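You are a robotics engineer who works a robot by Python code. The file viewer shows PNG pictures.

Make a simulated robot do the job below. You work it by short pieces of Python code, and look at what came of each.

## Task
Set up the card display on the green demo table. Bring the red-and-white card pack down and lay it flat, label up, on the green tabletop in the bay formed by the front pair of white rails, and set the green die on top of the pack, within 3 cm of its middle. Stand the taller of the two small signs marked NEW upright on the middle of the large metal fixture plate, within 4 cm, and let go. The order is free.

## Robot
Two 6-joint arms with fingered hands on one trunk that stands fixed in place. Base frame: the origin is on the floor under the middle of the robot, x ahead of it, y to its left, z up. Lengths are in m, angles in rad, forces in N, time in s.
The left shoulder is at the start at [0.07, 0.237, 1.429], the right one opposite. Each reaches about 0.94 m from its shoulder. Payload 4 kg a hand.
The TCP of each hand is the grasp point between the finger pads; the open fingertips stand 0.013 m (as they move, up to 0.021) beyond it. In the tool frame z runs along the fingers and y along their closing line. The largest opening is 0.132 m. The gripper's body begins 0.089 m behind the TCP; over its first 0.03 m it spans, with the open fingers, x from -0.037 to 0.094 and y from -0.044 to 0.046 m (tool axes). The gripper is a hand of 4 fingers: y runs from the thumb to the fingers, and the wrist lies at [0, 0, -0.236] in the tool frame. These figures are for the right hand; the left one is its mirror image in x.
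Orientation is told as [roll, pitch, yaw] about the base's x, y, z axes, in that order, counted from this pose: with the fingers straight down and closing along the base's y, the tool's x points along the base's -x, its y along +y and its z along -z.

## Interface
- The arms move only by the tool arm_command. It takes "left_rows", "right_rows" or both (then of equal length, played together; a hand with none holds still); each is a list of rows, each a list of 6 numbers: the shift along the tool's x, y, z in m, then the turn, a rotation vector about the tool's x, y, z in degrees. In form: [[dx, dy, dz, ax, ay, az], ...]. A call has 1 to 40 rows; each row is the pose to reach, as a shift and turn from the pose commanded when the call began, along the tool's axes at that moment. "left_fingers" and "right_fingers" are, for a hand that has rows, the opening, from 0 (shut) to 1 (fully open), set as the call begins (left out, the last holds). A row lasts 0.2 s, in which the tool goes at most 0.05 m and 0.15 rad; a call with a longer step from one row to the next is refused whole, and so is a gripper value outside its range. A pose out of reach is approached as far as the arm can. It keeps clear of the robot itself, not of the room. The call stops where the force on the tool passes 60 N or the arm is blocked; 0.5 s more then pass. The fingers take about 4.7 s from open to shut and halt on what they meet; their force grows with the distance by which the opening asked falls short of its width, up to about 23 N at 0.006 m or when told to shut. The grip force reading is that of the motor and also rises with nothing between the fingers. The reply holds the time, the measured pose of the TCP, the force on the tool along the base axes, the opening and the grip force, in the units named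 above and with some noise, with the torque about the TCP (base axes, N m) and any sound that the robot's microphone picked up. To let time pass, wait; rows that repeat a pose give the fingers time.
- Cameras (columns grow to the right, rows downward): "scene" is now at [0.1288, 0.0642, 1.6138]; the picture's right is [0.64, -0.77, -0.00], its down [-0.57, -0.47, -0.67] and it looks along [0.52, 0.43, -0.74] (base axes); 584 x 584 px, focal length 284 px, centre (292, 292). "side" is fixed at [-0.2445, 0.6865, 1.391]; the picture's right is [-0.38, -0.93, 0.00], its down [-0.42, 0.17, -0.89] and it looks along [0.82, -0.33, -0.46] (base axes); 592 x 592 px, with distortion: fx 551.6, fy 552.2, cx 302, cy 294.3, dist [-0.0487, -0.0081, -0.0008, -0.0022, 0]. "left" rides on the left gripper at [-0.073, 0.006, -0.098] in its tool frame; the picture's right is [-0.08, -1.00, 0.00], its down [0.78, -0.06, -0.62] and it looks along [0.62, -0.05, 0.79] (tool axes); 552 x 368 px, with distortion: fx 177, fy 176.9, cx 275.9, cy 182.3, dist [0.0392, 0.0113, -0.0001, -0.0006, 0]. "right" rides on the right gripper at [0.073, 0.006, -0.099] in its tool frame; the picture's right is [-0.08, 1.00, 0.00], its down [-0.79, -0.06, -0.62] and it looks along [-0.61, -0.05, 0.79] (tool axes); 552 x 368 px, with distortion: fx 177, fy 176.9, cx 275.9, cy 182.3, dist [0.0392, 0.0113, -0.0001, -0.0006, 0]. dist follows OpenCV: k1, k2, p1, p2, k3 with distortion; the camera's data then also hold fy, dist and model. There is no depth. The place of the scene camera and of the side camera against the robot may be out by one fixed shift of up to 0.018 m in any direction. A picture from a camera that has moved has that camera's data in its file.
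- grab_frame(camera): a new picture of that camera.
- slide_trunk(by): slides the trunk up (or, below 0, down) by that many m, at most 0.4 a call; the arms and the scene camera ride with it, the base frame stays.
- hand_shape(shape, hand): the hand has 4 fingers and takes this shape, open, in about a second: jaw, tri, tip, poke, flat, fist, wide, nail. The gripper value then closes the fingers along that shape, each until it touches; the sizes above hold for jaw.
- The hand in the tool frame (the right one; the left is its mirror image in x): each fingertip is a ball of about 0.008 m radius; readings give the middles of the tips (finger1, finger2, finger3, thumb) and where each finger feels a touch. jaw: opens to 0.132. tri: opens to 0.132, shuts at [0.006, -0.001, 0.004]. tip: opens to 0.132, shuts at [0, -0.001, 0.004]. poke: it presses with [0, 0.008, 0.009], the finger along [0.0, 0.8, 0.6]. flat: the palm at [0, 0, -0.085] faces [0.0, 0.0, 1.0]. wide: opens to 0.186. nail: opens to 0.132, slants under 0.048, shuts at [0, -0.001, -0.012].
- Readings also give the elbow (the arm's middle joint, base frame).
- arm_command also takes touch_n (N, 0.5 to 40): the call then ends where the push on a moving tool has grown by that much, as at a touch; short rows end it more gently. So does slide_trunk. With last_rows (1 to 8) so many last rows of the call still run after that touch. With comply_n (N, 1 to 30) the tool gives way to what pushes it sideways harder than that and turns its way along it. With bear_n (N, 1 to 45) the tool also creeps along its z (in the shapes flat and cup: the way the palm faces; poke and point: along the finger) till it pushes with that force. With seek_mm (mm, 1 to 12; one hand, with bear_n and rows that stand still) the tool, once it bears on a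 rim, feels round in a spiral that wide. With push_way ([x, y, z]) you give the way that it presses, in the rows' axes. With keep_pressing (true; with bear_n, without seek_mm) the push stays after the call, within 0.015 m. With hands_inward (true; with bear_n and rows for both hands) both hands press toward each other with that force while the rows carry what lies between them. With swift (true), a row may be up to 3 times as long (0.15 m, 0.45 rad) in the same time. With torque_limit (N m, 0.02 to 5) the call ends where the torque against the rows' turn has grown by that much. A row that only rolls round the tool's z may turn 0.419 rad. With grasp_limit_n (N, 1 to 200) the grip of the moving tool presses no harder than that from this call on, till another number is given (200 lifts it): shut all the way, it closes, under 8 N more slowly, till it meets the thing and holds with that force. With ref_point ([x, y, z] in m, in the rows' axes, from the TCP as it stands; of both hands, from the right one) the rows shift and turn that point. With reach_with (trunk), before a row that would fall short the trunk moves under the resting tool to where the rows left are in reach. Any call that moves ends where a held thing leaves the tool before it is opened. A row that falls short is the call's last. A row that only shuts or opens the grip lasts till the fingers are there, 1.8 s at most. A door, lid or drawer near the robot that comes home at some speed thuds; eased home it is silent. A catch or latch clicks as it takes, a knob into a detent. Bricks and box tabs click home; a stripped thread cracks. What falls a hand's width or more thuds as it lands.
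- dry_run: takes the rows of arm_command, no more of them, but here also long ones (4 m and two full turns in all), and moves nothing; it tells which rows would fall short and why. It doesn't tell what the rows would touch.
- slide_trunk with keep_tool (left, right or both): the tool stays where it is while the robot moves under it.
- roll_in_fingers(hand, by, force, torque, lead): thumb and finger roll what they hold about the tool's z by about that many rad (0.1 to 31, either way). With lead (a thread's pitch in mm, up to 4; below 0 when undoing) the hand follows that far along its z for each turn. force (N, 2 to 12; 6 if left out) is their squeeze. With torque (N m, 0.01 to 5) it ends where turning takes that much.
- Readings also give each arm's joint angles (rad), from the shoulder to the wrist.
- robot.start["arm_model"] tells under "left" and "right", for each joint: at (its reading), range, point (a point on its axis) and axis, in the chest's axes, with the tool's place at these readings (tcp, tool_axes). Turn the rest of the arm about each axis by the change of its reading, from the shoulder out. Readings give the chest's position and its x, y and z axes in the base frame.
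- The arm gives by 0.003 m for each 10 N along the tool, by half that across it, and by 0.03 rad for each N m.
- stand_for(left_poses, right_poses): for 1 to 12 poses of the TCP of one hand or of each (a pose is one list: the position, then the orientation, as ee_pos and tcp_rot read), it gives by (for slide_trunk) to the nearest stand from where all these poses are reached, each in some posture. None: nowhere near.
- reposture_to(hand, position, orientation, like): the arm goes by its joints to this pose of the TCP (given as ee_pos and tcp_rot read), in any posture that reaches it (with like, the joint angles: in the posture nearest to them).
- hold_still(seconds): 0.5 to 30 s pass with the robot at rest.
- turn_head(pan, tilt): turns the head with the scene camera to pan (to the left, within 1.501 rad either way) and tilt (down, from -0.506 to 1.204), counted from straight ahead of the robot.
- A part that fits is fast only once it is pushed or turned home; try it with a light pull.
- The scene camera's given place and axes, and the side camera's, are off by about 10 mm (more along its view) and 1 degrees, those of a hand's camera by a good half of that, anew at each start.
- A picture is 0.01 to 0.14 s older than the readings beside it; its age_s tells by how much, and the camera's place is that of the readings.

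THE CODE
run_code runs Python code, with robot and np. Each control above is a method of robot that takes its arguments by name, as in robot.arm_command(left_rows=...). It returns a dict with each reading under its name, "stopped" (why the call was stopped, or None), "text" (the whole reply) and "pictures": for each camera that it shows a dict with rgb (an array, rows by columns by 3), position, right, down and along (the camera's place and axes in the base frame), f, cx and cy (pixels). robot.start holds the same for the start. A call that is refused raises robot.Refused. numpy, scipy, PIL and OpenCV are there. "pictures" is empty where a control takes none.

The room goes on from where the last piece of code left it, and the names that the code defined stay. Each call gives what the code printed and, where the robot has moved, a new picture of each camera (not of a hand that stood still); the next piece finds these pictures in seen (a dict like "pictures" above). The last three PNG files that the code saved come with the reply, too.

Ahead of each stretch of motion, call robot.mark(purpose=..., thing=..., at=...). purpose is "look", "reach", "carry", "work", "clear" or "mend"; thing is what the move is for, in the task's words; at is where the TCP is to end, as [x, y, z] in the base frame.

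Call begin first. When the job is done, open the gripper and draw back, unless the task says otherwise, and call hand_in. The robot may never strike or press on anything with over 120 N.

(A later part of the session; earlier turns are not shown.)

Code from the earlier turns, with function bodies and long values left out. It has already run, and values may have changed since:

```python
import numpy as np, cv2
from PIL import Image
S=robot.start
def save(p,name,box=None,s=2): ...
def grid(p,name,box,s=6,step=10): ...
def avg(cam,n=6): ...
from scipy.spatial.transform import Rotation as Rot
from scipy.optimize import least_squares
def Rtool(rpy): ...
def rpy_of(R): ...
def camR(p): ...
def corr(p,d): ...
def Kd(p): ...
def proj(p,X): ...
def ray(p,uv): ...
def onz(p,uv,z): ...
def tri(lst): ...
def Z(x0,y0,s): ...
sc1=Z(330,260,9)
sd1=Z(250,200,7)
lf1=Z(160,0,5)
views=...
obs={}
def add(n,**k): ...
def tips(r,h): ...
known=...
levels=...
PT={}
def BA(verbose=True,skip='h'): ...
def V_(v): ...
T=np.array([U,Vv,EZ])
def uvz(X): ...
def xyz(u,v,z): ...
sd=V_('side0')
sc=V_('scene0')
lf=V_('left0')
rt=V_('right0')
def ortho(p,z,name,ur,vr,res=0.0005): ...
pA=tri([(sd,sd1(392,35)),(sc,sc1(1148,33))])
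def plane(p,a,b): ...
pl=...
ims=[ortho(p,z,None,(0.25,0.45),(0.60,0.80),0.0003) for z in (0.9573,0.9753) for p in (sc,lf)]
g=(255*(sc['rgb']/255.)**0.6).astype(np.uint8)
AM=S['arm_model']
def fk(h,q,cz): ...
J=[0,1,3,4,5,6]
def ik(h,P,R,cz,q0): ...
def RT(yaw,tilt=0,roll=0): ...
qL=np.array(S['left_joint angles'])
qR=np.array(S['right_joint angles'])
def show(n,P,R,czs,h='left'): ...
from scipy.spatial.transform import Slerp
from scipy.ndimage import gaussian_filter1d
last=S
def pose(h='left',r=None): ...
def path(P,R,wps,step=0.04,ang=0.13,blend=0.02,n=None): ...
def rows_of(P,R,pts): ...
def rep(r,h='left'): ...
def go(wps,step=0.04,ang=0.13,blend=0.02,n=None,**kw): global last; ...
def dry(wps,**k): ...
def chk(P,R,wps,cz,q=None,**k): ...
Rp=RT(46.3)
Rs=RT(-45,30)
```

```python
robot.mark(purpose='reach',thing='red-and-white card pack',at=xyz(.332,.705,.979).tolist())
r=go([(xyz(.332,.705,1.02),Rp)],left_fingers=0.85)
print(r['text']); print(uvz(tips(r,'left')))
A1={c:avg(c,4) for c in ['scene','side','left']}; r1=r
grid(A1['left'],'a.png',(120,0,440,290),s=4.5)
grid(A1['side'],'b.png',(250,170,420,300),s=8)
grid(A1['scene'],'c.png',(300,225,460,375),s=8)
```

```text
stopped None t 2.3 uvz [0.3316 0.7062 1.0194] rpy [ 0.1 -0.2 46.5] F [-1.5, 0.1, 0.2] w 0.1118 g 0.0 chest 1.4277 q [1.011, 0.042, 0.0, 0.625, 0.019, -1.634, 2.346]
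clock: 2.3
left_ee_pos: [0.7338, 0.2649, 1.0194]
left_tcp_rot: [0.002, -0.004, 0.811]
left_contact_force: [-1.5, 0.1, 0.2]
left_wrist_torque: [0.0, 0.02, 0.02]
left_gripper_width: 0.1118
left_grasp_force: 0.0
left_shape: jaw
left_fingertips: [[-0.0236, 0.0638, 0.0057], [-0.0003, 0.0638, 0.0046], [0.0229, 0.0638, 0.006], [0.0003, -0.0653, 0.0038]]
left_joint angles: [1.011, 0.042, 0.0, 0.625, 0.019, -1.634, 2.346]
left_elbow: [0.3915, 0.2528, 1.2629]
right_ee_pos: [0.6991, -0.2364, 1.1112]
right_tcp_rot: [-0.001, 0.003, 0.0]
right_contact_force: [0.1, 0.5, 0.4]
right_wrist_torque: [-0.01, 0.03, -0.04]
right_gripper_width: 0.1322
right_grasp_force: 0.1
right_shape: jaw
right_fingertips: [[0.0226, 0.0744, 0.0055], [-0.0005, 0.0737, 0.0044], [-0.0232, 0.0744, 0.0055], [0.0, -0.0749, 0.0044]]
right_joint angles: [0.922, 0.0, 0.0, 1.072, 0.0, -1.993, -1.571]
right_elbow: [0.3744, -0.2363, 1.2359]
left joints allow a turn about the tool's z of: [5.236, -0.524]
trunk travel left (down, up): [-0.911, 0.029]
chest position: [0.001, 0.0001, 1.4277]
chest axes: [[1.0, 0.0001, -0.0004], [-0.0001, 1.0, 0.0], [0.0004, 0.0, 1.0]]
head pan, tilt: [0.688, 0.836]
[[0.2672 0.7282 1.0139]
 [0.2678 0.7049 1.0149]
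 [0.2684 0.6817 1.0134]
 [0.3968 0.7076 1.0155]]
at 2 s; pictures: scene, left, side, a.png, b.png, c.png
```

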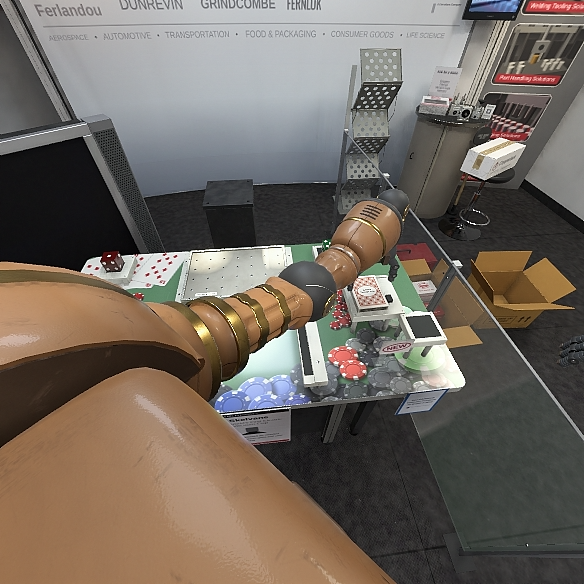

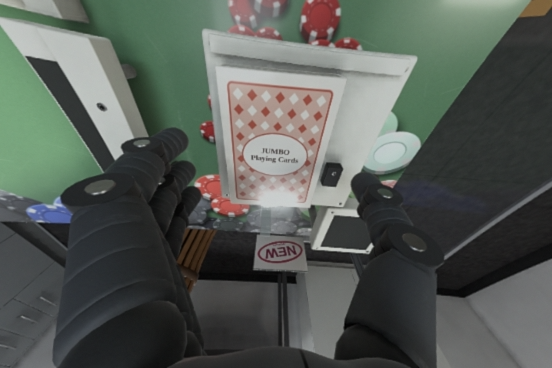

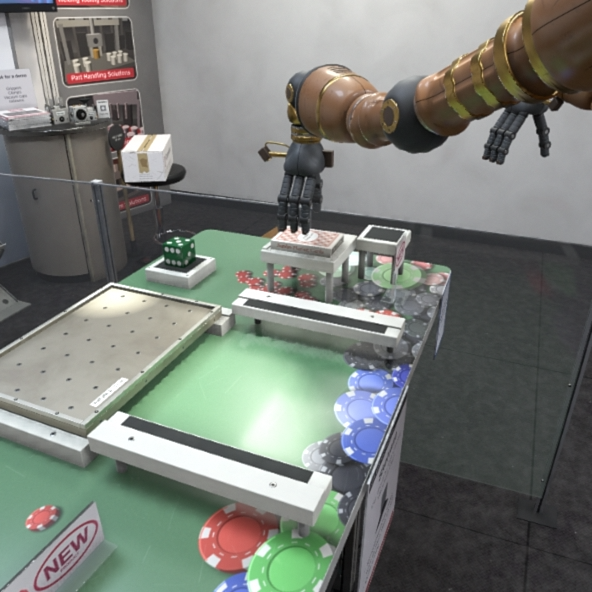

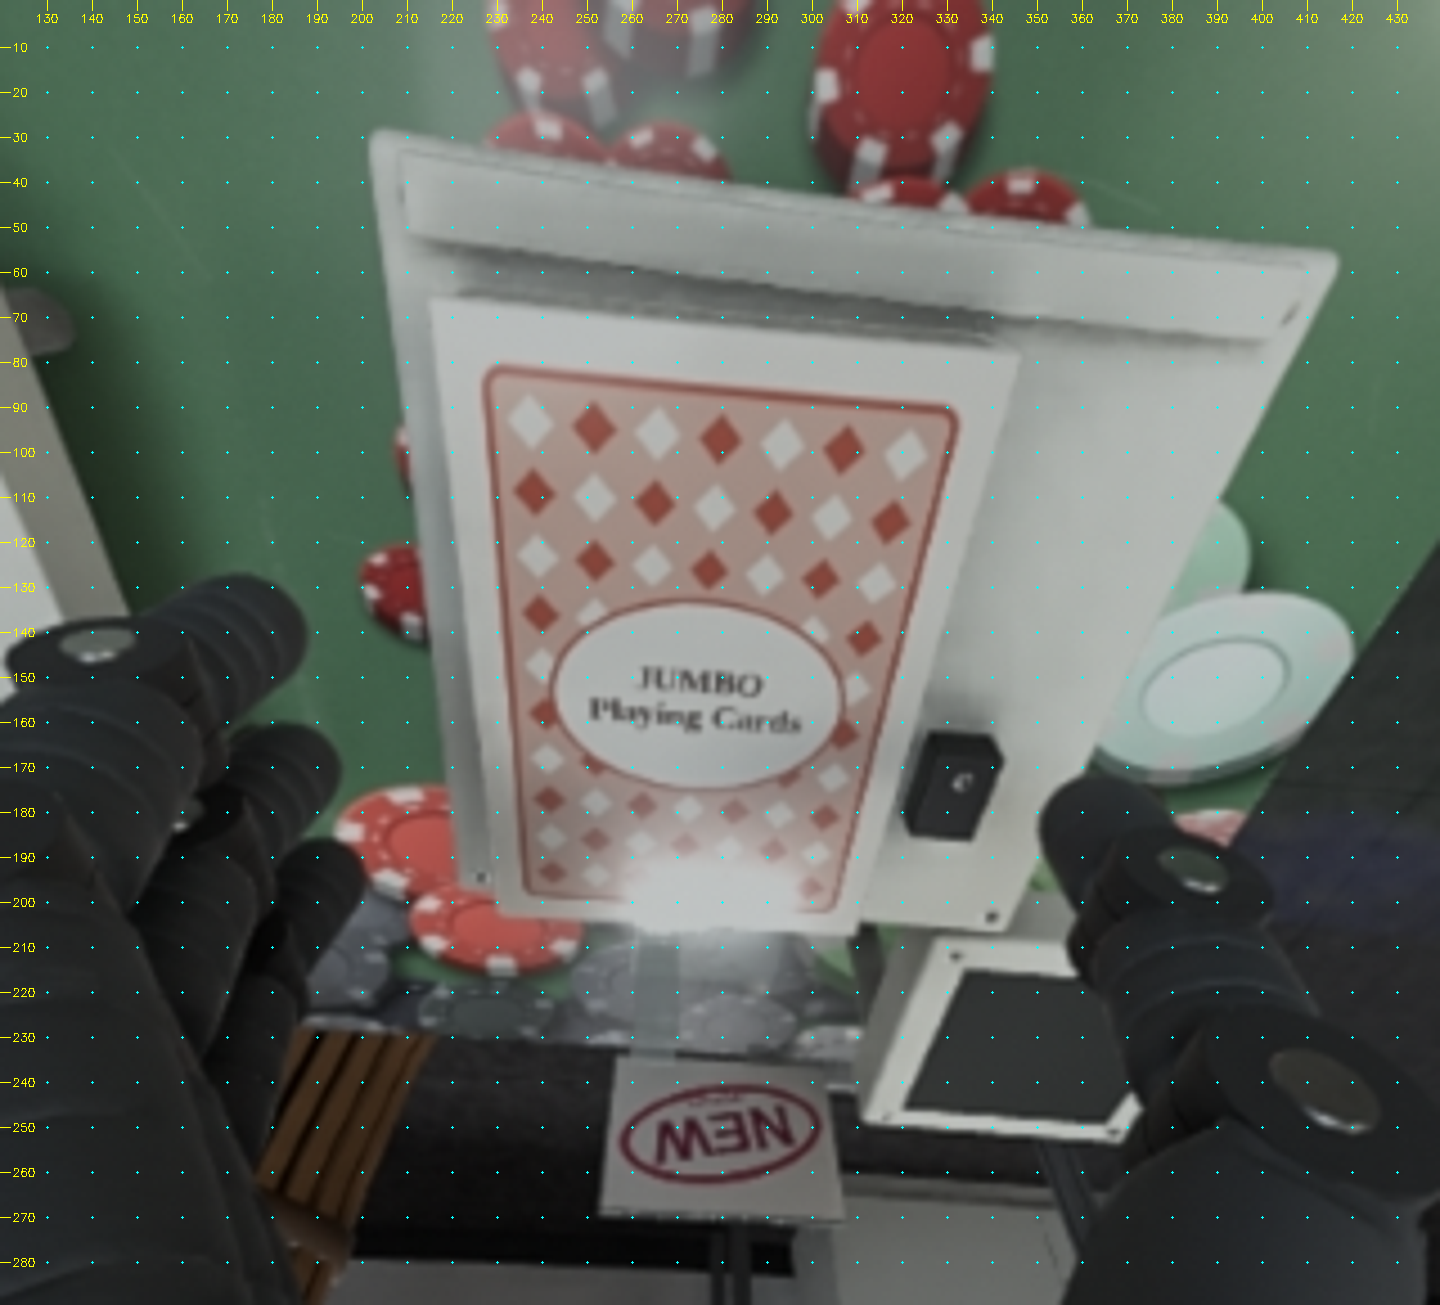

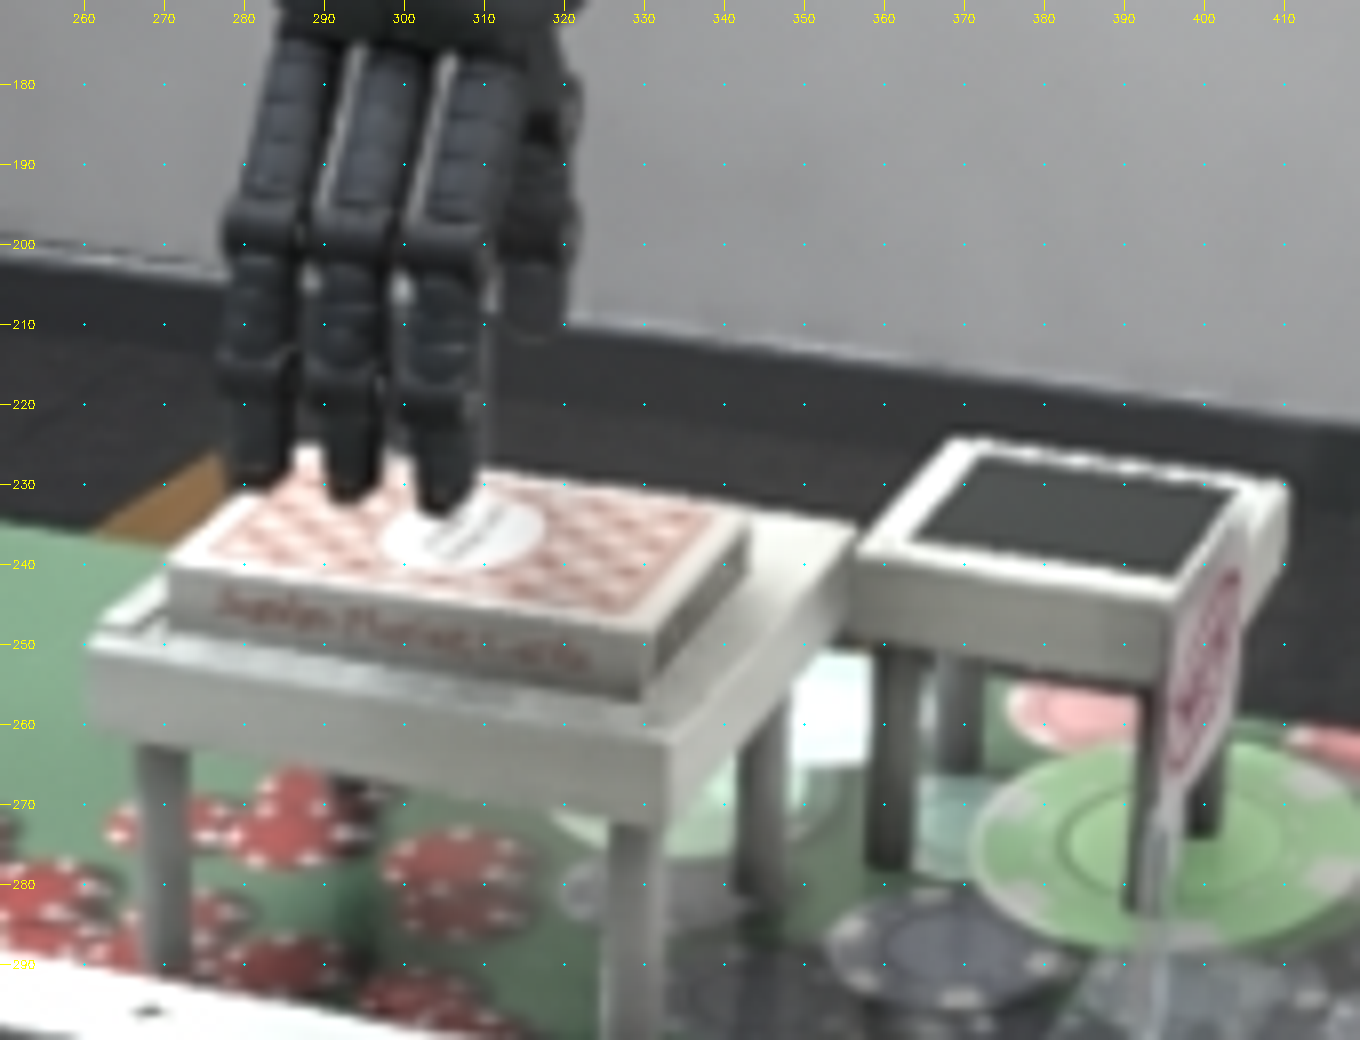

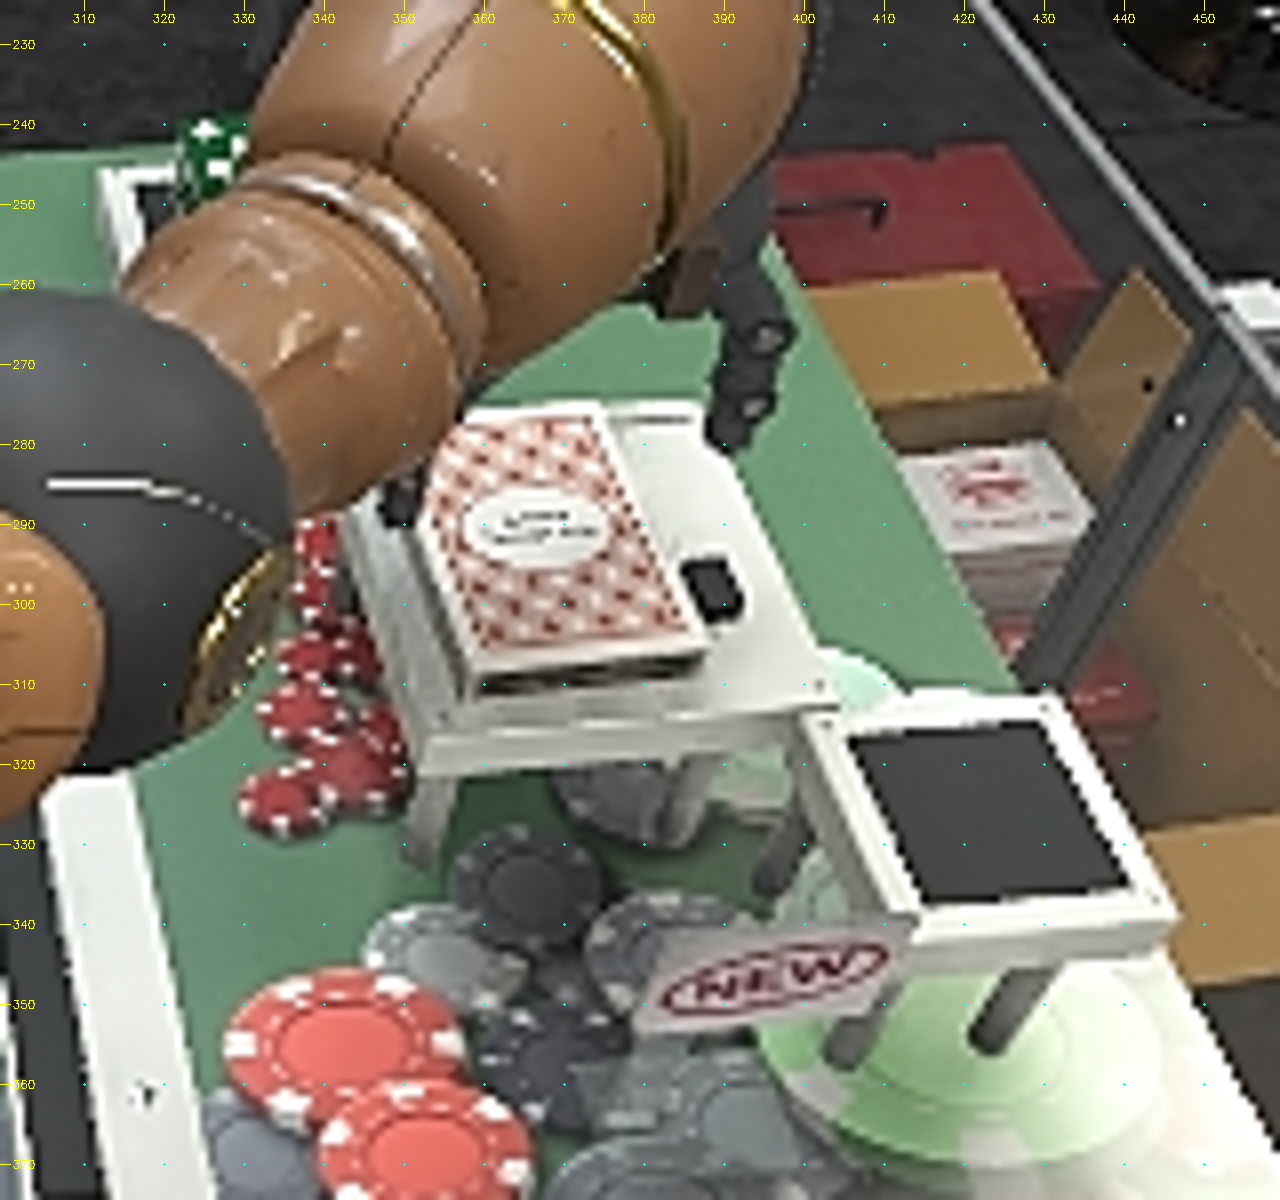

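```python
views['left1']=('left',A1['left']); l1=Z(120,0,4.5); s1=Z(250,170,8); c1=Z(300,225,8)
for n,a in dict(pkFL=(430,297),pkFR=(1021,351),pkNL=(499,915),pkNR=(856,937),stScrNL=(482,877),stScrNR=(992,917),sqFL=(964,968),sqNL=(906,1107),sqNR=(1103,1123),sgTL=(599,1216),sgTR=(845,1223),sgBL=(617,1056),sgC=(720,1130)).items(): add(n,left1=l1(*a))
add('rrScrF',left1=(101.5,107))
add('d1',left1=l1(594,428),left0=lf1(247,318));add('d2',left1=l1(720,440),left0=lf1(305,237));add('d3',left1=l1(844,450),left0=lf1(369,147));add('d4',left1=l1(552,872),left0=lf1(528,672));add('d5',left1=l1(811,887),left0=lf1(707,514))
levels[2]+=['d1','d2','d3','d4','d5']
T1=tips(r1,'left')
known+=[('side0',T1[0],s1(262,465)),('side0',T1[1],s1(351,474)),('side0',T1[2],s1(443,487)),('side0',T1[3],s1(535,313)),('scene0',T1[3],c1(728,432)),('scene0',T1[2],c1(399,509))]
BA(False)
for n in PT:
    if n[0]!='h' or n in('h13','h23'): print(n,uvz(PT[n]),[np.round(proj(V_(v),PT[n])[0]-uv,1).tolist() for v,uv in obs[n].items()])
print('block',uvz(onz(V_('left1'),l1(928,732),.957)),uvz(onz(V_('left1'),l1(992,735),.957)))
```

```text
scene [-0.0046  0.0045  0.0172  0.0119  0.0114  0.0005]
side [0.0079 0.0083 0.0074 0.0057 0.006  0.0047]
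left [-0.001  -0.0011 -0.0005 -0.0012  0.0066 -0.0024]
right [ 0.0025 -0.002  -0.0074  0.0016  0.0005  0.001 ]
[[1.1, 1.3], [0.8, 0.4], [0.9, 0.4], [-0.0, -0.1], [0.3, 0.4], [0.2, -0.3], [-0.4, 0.4], [-0.3, -0.1], [-0.0, 0.5], [0.4, -0.7], [0.4, -0.9], [0.2, -0.3], [0.3, -0.6], [0.0, -0.2], [0.4, 0.1]] 57.387873412214326
sqFL [0.421  0.6088 0.9558] [[-0.4, -0.1], [0.2, -0.1], [-0.2, 0.2], [0.1, 0.7]]
sqFR [0.4944 0.6095 0.956 ] [[-0.4, -0.1], [-0.6, -0.4], [1.2, -0.3], [-0.2, 0.2]]
sqNR [0.4944 0.5362 0.9558] [[0.1, 0.3], [-0.5, -0.7], [0.4, -0.5], [0.2, -0.2], [0.2, 0.1]]
sqNL [0.4212 0.5365 0.956 ] [[0.3, 0.2], [-0.0, -0.7], [-0.1, 0.1], [-0.7, 0.3]]
pkNL [0.2882 0.637  0.9754] [[0.4, -0.5], [0.5, 1.1], [-0.7, 0.0], [0.0, 0.1]]
pkNR [0.3773 0.64   0.9757] [[0.2, -0.4], [0.1, -0.0], [0.3, -0.0], [-0.4, -0.4]]
pkFL [0.2848 0.7646 0.9758] [[0.1, -0.2], [-0.4, 0.2], [0.0, 0.2]]
pkFR [0.374  0.7673 0.9757] [[-0.6, -0.8], [-1.0, 0.7], [0.4, 0.7]]
pkC [0.3319 0.7028 0.9757] [[0.4, -0.1], [-0.1, 0.2], [-0.0, 0.1]]
stScrNR [0.4207 0.6321 0.957 ] [[0.1, 0.1], [-0.1, -0.4], [-0.4, 0.3]]
stScrNL [0.2796 0.632  0.957 ] [[-0.3, -0.0], [0.5, -0.3], [-0.1, 0.0], [-0.1, 0.2]]
rrScrN [0.1543 0.5121 0.9211] [[-0.4, 0.2], [0.7, 0.1], [-0.2, -0.3]]
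rrScrF [0.1541 0.7072 0.9213] [[0.2, 0.1], [0.5, 0.1], [-0.1, -0.5]]
chipA [0.2414 0.5579 0.8598] [[-0.1, -0.1], [0.2, 0.0]]
chipB [0.2595 0.5116 0.8598] [[0.1, 0.1], [-0.2, -0.0]]
sgTL [0.317  0.5138 0.9874] [[0.7, 1.2], [-0.3, -0.1], [-0.3, -0.8], [-0.6, -0.5]]
sgTR [0.4002 0.5151 0.9862] [[-0.2, 0.3], [-0.4, -0.8], [0.5, -1.4], [-0.3, -0.3]]
sgBL [0.319  0.5145 0.9303] [[0.1, -0.4], [1.2, 0.3], [-0.9, 2.5], [0.1, 1.8]]
sgC [0.3601 0.5147 0.956 ] [[-0.4, -0.2], [0.2, 0.5], [-0.1, 0.5], [0.9, 0.4]]
dieTop [0.2779 0.9833 0.9434] [[0.0, 0.1], [-0.0, -0.0]]
dieP1 [0.2625 0.9962 0.9442] [[0.0, 0.2], [-0.1, -0.1]]
dieP2 [0.2912 0.9972 0.944 ] [[-0.0, -0.1], [0.0, 0.1]]
dieP3 [0.2916 0.9693 0.9437] [[-0.0, -0.1], [0.0, 0.0]]
dieP4 [0.2633 0.9683 0.9438] [[0.0, 0.0], [-0.0, -0.0]]
bLscr [-0.2628  0.824   0.8924] [[-0.0, -0.2], [0.0, 0.0]]
h13 [-0.0703  0.9315  0.9034] [[-0.1, 0.1], [-0.0, -0.1]]
h23 [-0.0707  0.8804  0.9035] [[0.1, -0.2], [0.0, 0.1]]
d1 [0.3089 0.7504 0.9757] [[-0.1, -0.1], [0.3, -0.0]]
d2 [0.3293 0.7509 0.9757] [[-0.1, -0.1], [0.3, -0.0]]
d3 [0.3497 0.7515 0.9757] [[-0.2, 0.0], [0.1, -0.2]]
d4 [0.3013 0.6532 0.9757] [[0.0, -0.1], [0.0, 0.1]]
d5 [0.3628 0.6548 0.9757] [[-0.4, 0.1], [0.2, -0.4]]
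block [0.3863 0.6898 0.957 ] [0.4013 0.6905 0.957 ]
at 2 s; pictures: none, as the robot has not moved
```

```python
G=xyz(.331,.7045,.9735)
robot.mark(purpose='reach',thing='red-and-white card pack',at=G.tolist())
r=go([(G,Rp)],step=0.015)
print(uvz(tips(r,'left')))
if r['stopped'] is None and abs(r['left_contact_force'][2])<4:
    last=r=robot.arm_command(left_rows=[[0]*6],left_fingers=0.55,grasp_limit_n=15);rep(r)
    print(r['text']);print(uvz(tips(r,'left')))
```

```text
stopped None t 4.1 uvz [0.3307 0.7041 0.9723] rpy [-0.1  0.3 46.3] F [1.1, 0.2, -0.5] w 0.1118 g 0.1 chest 1.4277 q [1.049, 0.04, 0.0, 0.419, 0.024, -1.47, 2.34]
[[0.2664 0.7262 0.9664]
 [0.2669 0.7029 0.9676]
 [0.2675 0.6797 0.9664]
 [0.3975 0.7047 0.9677]]
stopped None t 5.6 uvz [0.3304 0.7041 0.9724] rpy [-0.1  0.3 46.3] F [-0.5, 0.2, 0.5] w 0.0828 g 15.2 chest 1.4277 q [1.047, 0.042, 0.0, 0.422, 0.026, -1.471, 2.34]
clock: 5.6
left_ee_pos: [0.7315, 0.2642, 0.9724]
left_tcp_rot: [-0.001, 0.006, 0.808]
left_contact_force: [-0.5, 0.2, 0.5]
left_mean force: [0.18, -0.03, 0.13]
left_wrist_torque: [0.01, 0.01, 0.01]
left_gripper_width: 0.0828
left_grasp_force: 15.2
left_shape: jaw
left_fingertips: [[-0.0232, 0.0485, 0.0067], [-0.0008, 0.048, 0.0058], [0.0227, 0.0487, 0.0052], [0.0002, -0.0546, 0.0039]]
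left_touch: [[-0.0234, 0.0416, 0.0055], [0.0, 0.0422, 0.006], [0.0229, 0.0421, 0.0059], [0.0002, -0.0474, 0.0018]]
left_joint angles: [1.047, 0.042, 0.0, 0.422, 0.026, -1.471, 2.34]
left_elbow: [0.3957, 0.2531, 1.2734]
right_ee_pos: [0.6989, -0.2363, 1.1115]
right_tcp_rot: [-0.001, 0.001, 0.0]
right_contact_force: [0.3, 0.2, -0.8]
right_mean force: [0.2, -0.08, -0.03]
right_wrist_torque: [-0.03, -0.01, -0.03]
right_gripper_width: 0.1322
right_grasp_force: 0.1
right_shape: jaw
right_fingertips: [[0.0226, 0.0744, 0.0055], [-0.0005, 0.0737, 0.0044], [-0.0232, 0.0744, 0.0055], [0.0, -0.0749, 0.0044]]
right_joint angles: [0.922, 0.0, 0.0, 1.072, 0.0, -1.993, -1.571]
right_elbow: [0.3744, -0.2363, 1.2359]
left joints allow a turn about the tool's z of: [5.236, -0.524]
trunk travel left (down, up): [-0.911, 0.029]
chest position: [0.0006, 0.0002, 1.4277]
chest axes: [[1.0, 0.0001, -0.0002], [-0.0001, 1.0, -0.0002], [0.0002, 0.0002, 1.0]]
head pan, tilt: [0.688, 0.836]
[[0.2814 0.7261 0.9655]
 [0.2824 0.7037 0.9665]
 [0.2823 0.6802 0.9673]
 [0.385  0.7051 0.9686]]
at 6 s; pictures: scene, left, side
```

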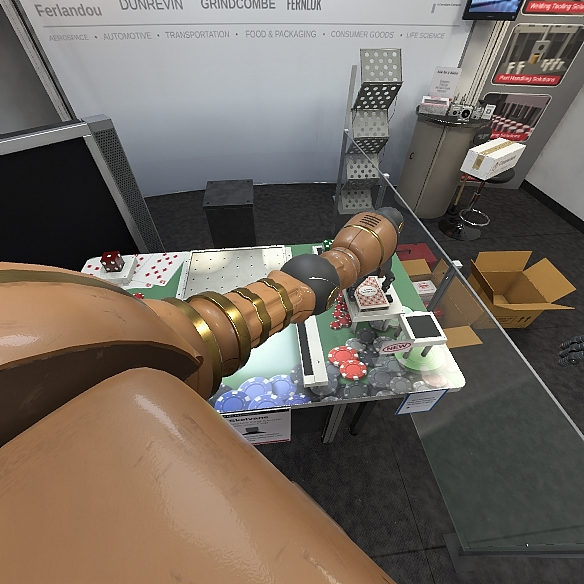

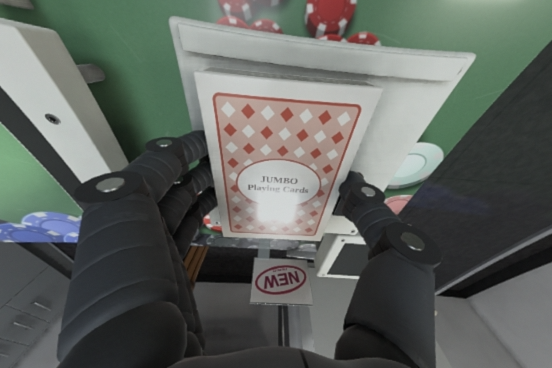

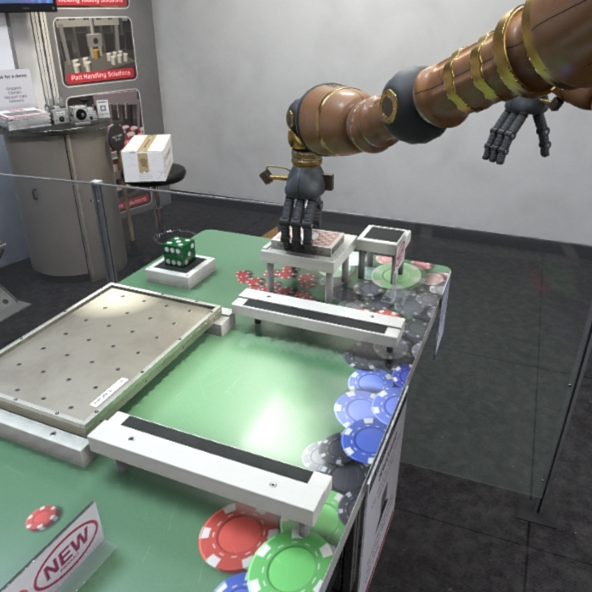

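```python
Rb=RT(45)
wps=[(xyz(.3305,.704,1.012),Rp),(xyz(.08,.665,0.995),Rb),(xyz(-.052,.624,.945),Rb),(xyz(-.052,.624,.888),Rb)]
P,R=pose();rows=rows_of(P,R,path(P,R,wps,step=0.035,blend=0.015))
t=robot.dry_run(left_rows=rows)['text'];print(t)
if t.startswith('every row'):
    robot.mark(purpose='carry',thing='red-and-white card pack',at=xyz(-.052,.624,.876).tolist())
    last=r=robot.arm_command(left_rows=rows);rep(r);print(r.get('left_touch'))
    A2={c:avg(c,4) for c in ['scene','side','left']}; r2=r
    grid(A2['side'],'a.png',(180,300,380,450),s=7)
    print(proj(V_('side0'),tips(r,'left')))
```

```text
every row is in reach
left fingertips at the last pose, as now bent (base frame): [[0.387, 0.529, 0.884], [0.371, 0.513, 0.883], [0.355, 0.497, 0.883], [0.444, 0.44, 0.885]]
stopped stopped in row 9 (left hand): the held thing left the tool; the commanded pose is now the measured one t 7.6 uvz [0.1382 0.673  1.0018] rpy [-0.3 -0.3 45.3] F [-0.4, -0.6, 0.1] w 0.0702 g 0.1 chest 1.4281 q [0.45, 0.349, 0.0, 1.494, 0.339, -1.943, 2.335]
None
[[258.0878 272.7422]
 [270.0066 274.6194]
 [283.0574 276.6829]
 [291.3527 254.4798]]
at 8 s; pictures: scene, left, side, a.png
```

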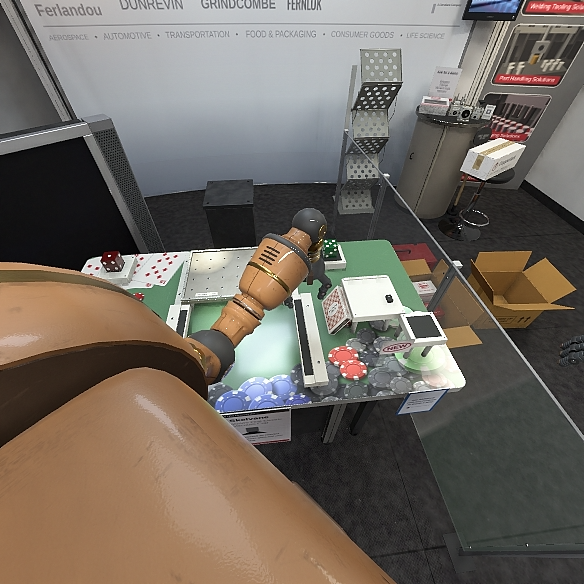

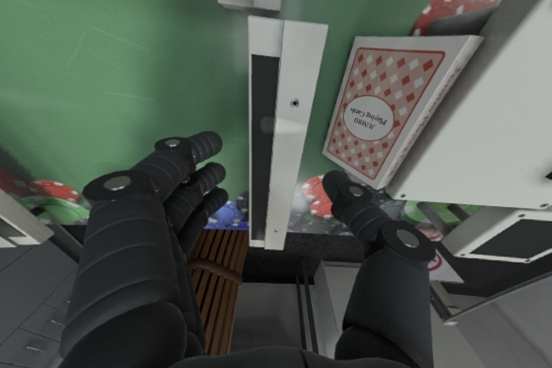

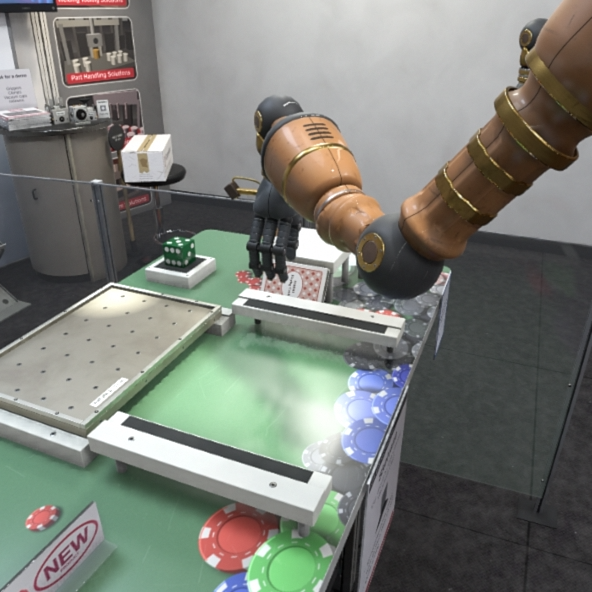

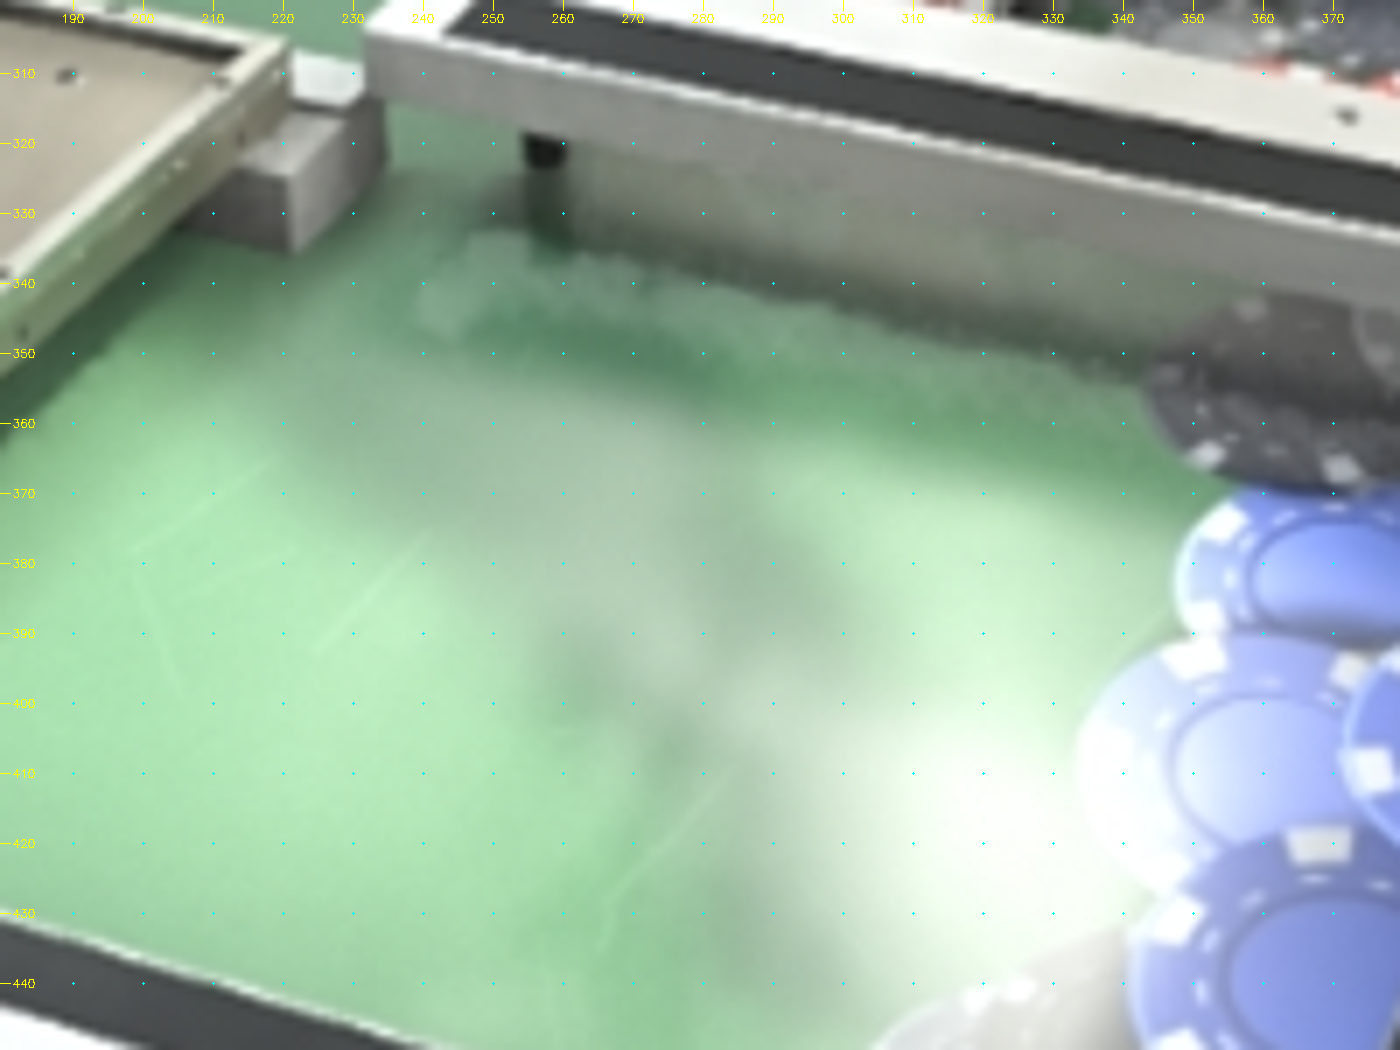

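```python
print(r2['text'])
print(np.array(rows)[:10].round(3))
A2={c:avg(c,6) for c in ['scene','side','left']}
grid(A2['left'],'a.png',(240,0,520,260),s=5)
grid(A2['scene'],'b.png',(285,230,425,365),s=9)
grid(A2['side'],'c.png',(230,220,370,330),s=9)
```

```text
clock: 7.6
left_ee_pos: [0.5736, 0.3782, 1.0018]
left_tcp_rot: [-0.006, -0.006, 0.791]
left_contact_force: [-0.4, -0.6, 0.1]
left_wrist_torque: [-0.04, 0.01, 0.01]
left_gripper_width: 0.0702
left_grasp_force: 0.1
left_shape: jaw
left_fingertips: [[-0.023, 0.0432, 0.0065], [-0.0008, 0.0436, 0.0058], [0.0226, 0.043, 0.0056], [0.0001, -0.0444, 0.0043]]
left_joint angles: [0.45, 0.349, 0.0, 1.494, 0.339, -1.943, 2.335]
left_elbow: [0.2474, 0.3579, 1.1407]
right_ee_pos: [0.6975, -0.2357, 1.1126]
right_tcp_rot: [-0.001, 0.001, 0.0]
right_contact_force: [-0.3, -0.6, 0.5]
right_wrist_torque: [-0.02, -0.04, 0.0]
right_gripper_width: 0.1322
right_grasp_force: 0.0
right_shape: jaw
right_fingertips: [[0.0226, 0.0744, 0.0055], [-0.0005, 0.0737, 0.0044], [-0.0232, 0.0744, 0.0055], [0.0, -0.0749, 0.0044]]
right_joint angles: [0.922, 0.0, 0.0, 1.072, 0.0, -1.993, -1.571]
right_elbow: [0.3744, -0.2363, 1.2359]
left joints allow a turn about the tool's z of: [5.236, -0.524]
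trunk travel left (down, up): [-0.911, 0.029]
chest position: [-0.0001, 0.001, 1.4281]
chest axes: [[1.0, 0.0001, 0.0005], [-0.0001, 1.0, -0.0008], [-0.0005, 0.0008, 1.0]]
head pan, tilt: [0.688, 0.836]
stopped in row 9 (left hand): the held thing left the tool; the commanded pose is now the measured one
[[ 0.     0.    -0.011 -0.016 -0.095 -0.001]
 [ 0.001  0.003 -0.03  -0.048 -0.288 -0.004]
 [ 0.004  0.027 -0.038 -0.058 -0.344  0.132]
 [ 0.008  0.059 -0.036 -0.058 -0.344  0.302]
 [ 0.012  0.092 -0.033 -0.059 -0.344  0.472]
 [ 0.017  0.125 -0.031 -0.059 -0.343  0.641]
 [ 0.021  0.158 -0.029 -0.06  -0.343  0.811]
 [ 0.025  0.19  -0.027 -0.06  -0.343  0.981]
 [ 0.03   0.223 -0.024 -0.061 -0.343  1.151]
 [ 0.035  0.255 -0.02  -0.061 -0.343  1.295]]
at 8 s; pictures: a.png, b.png, c.png
```

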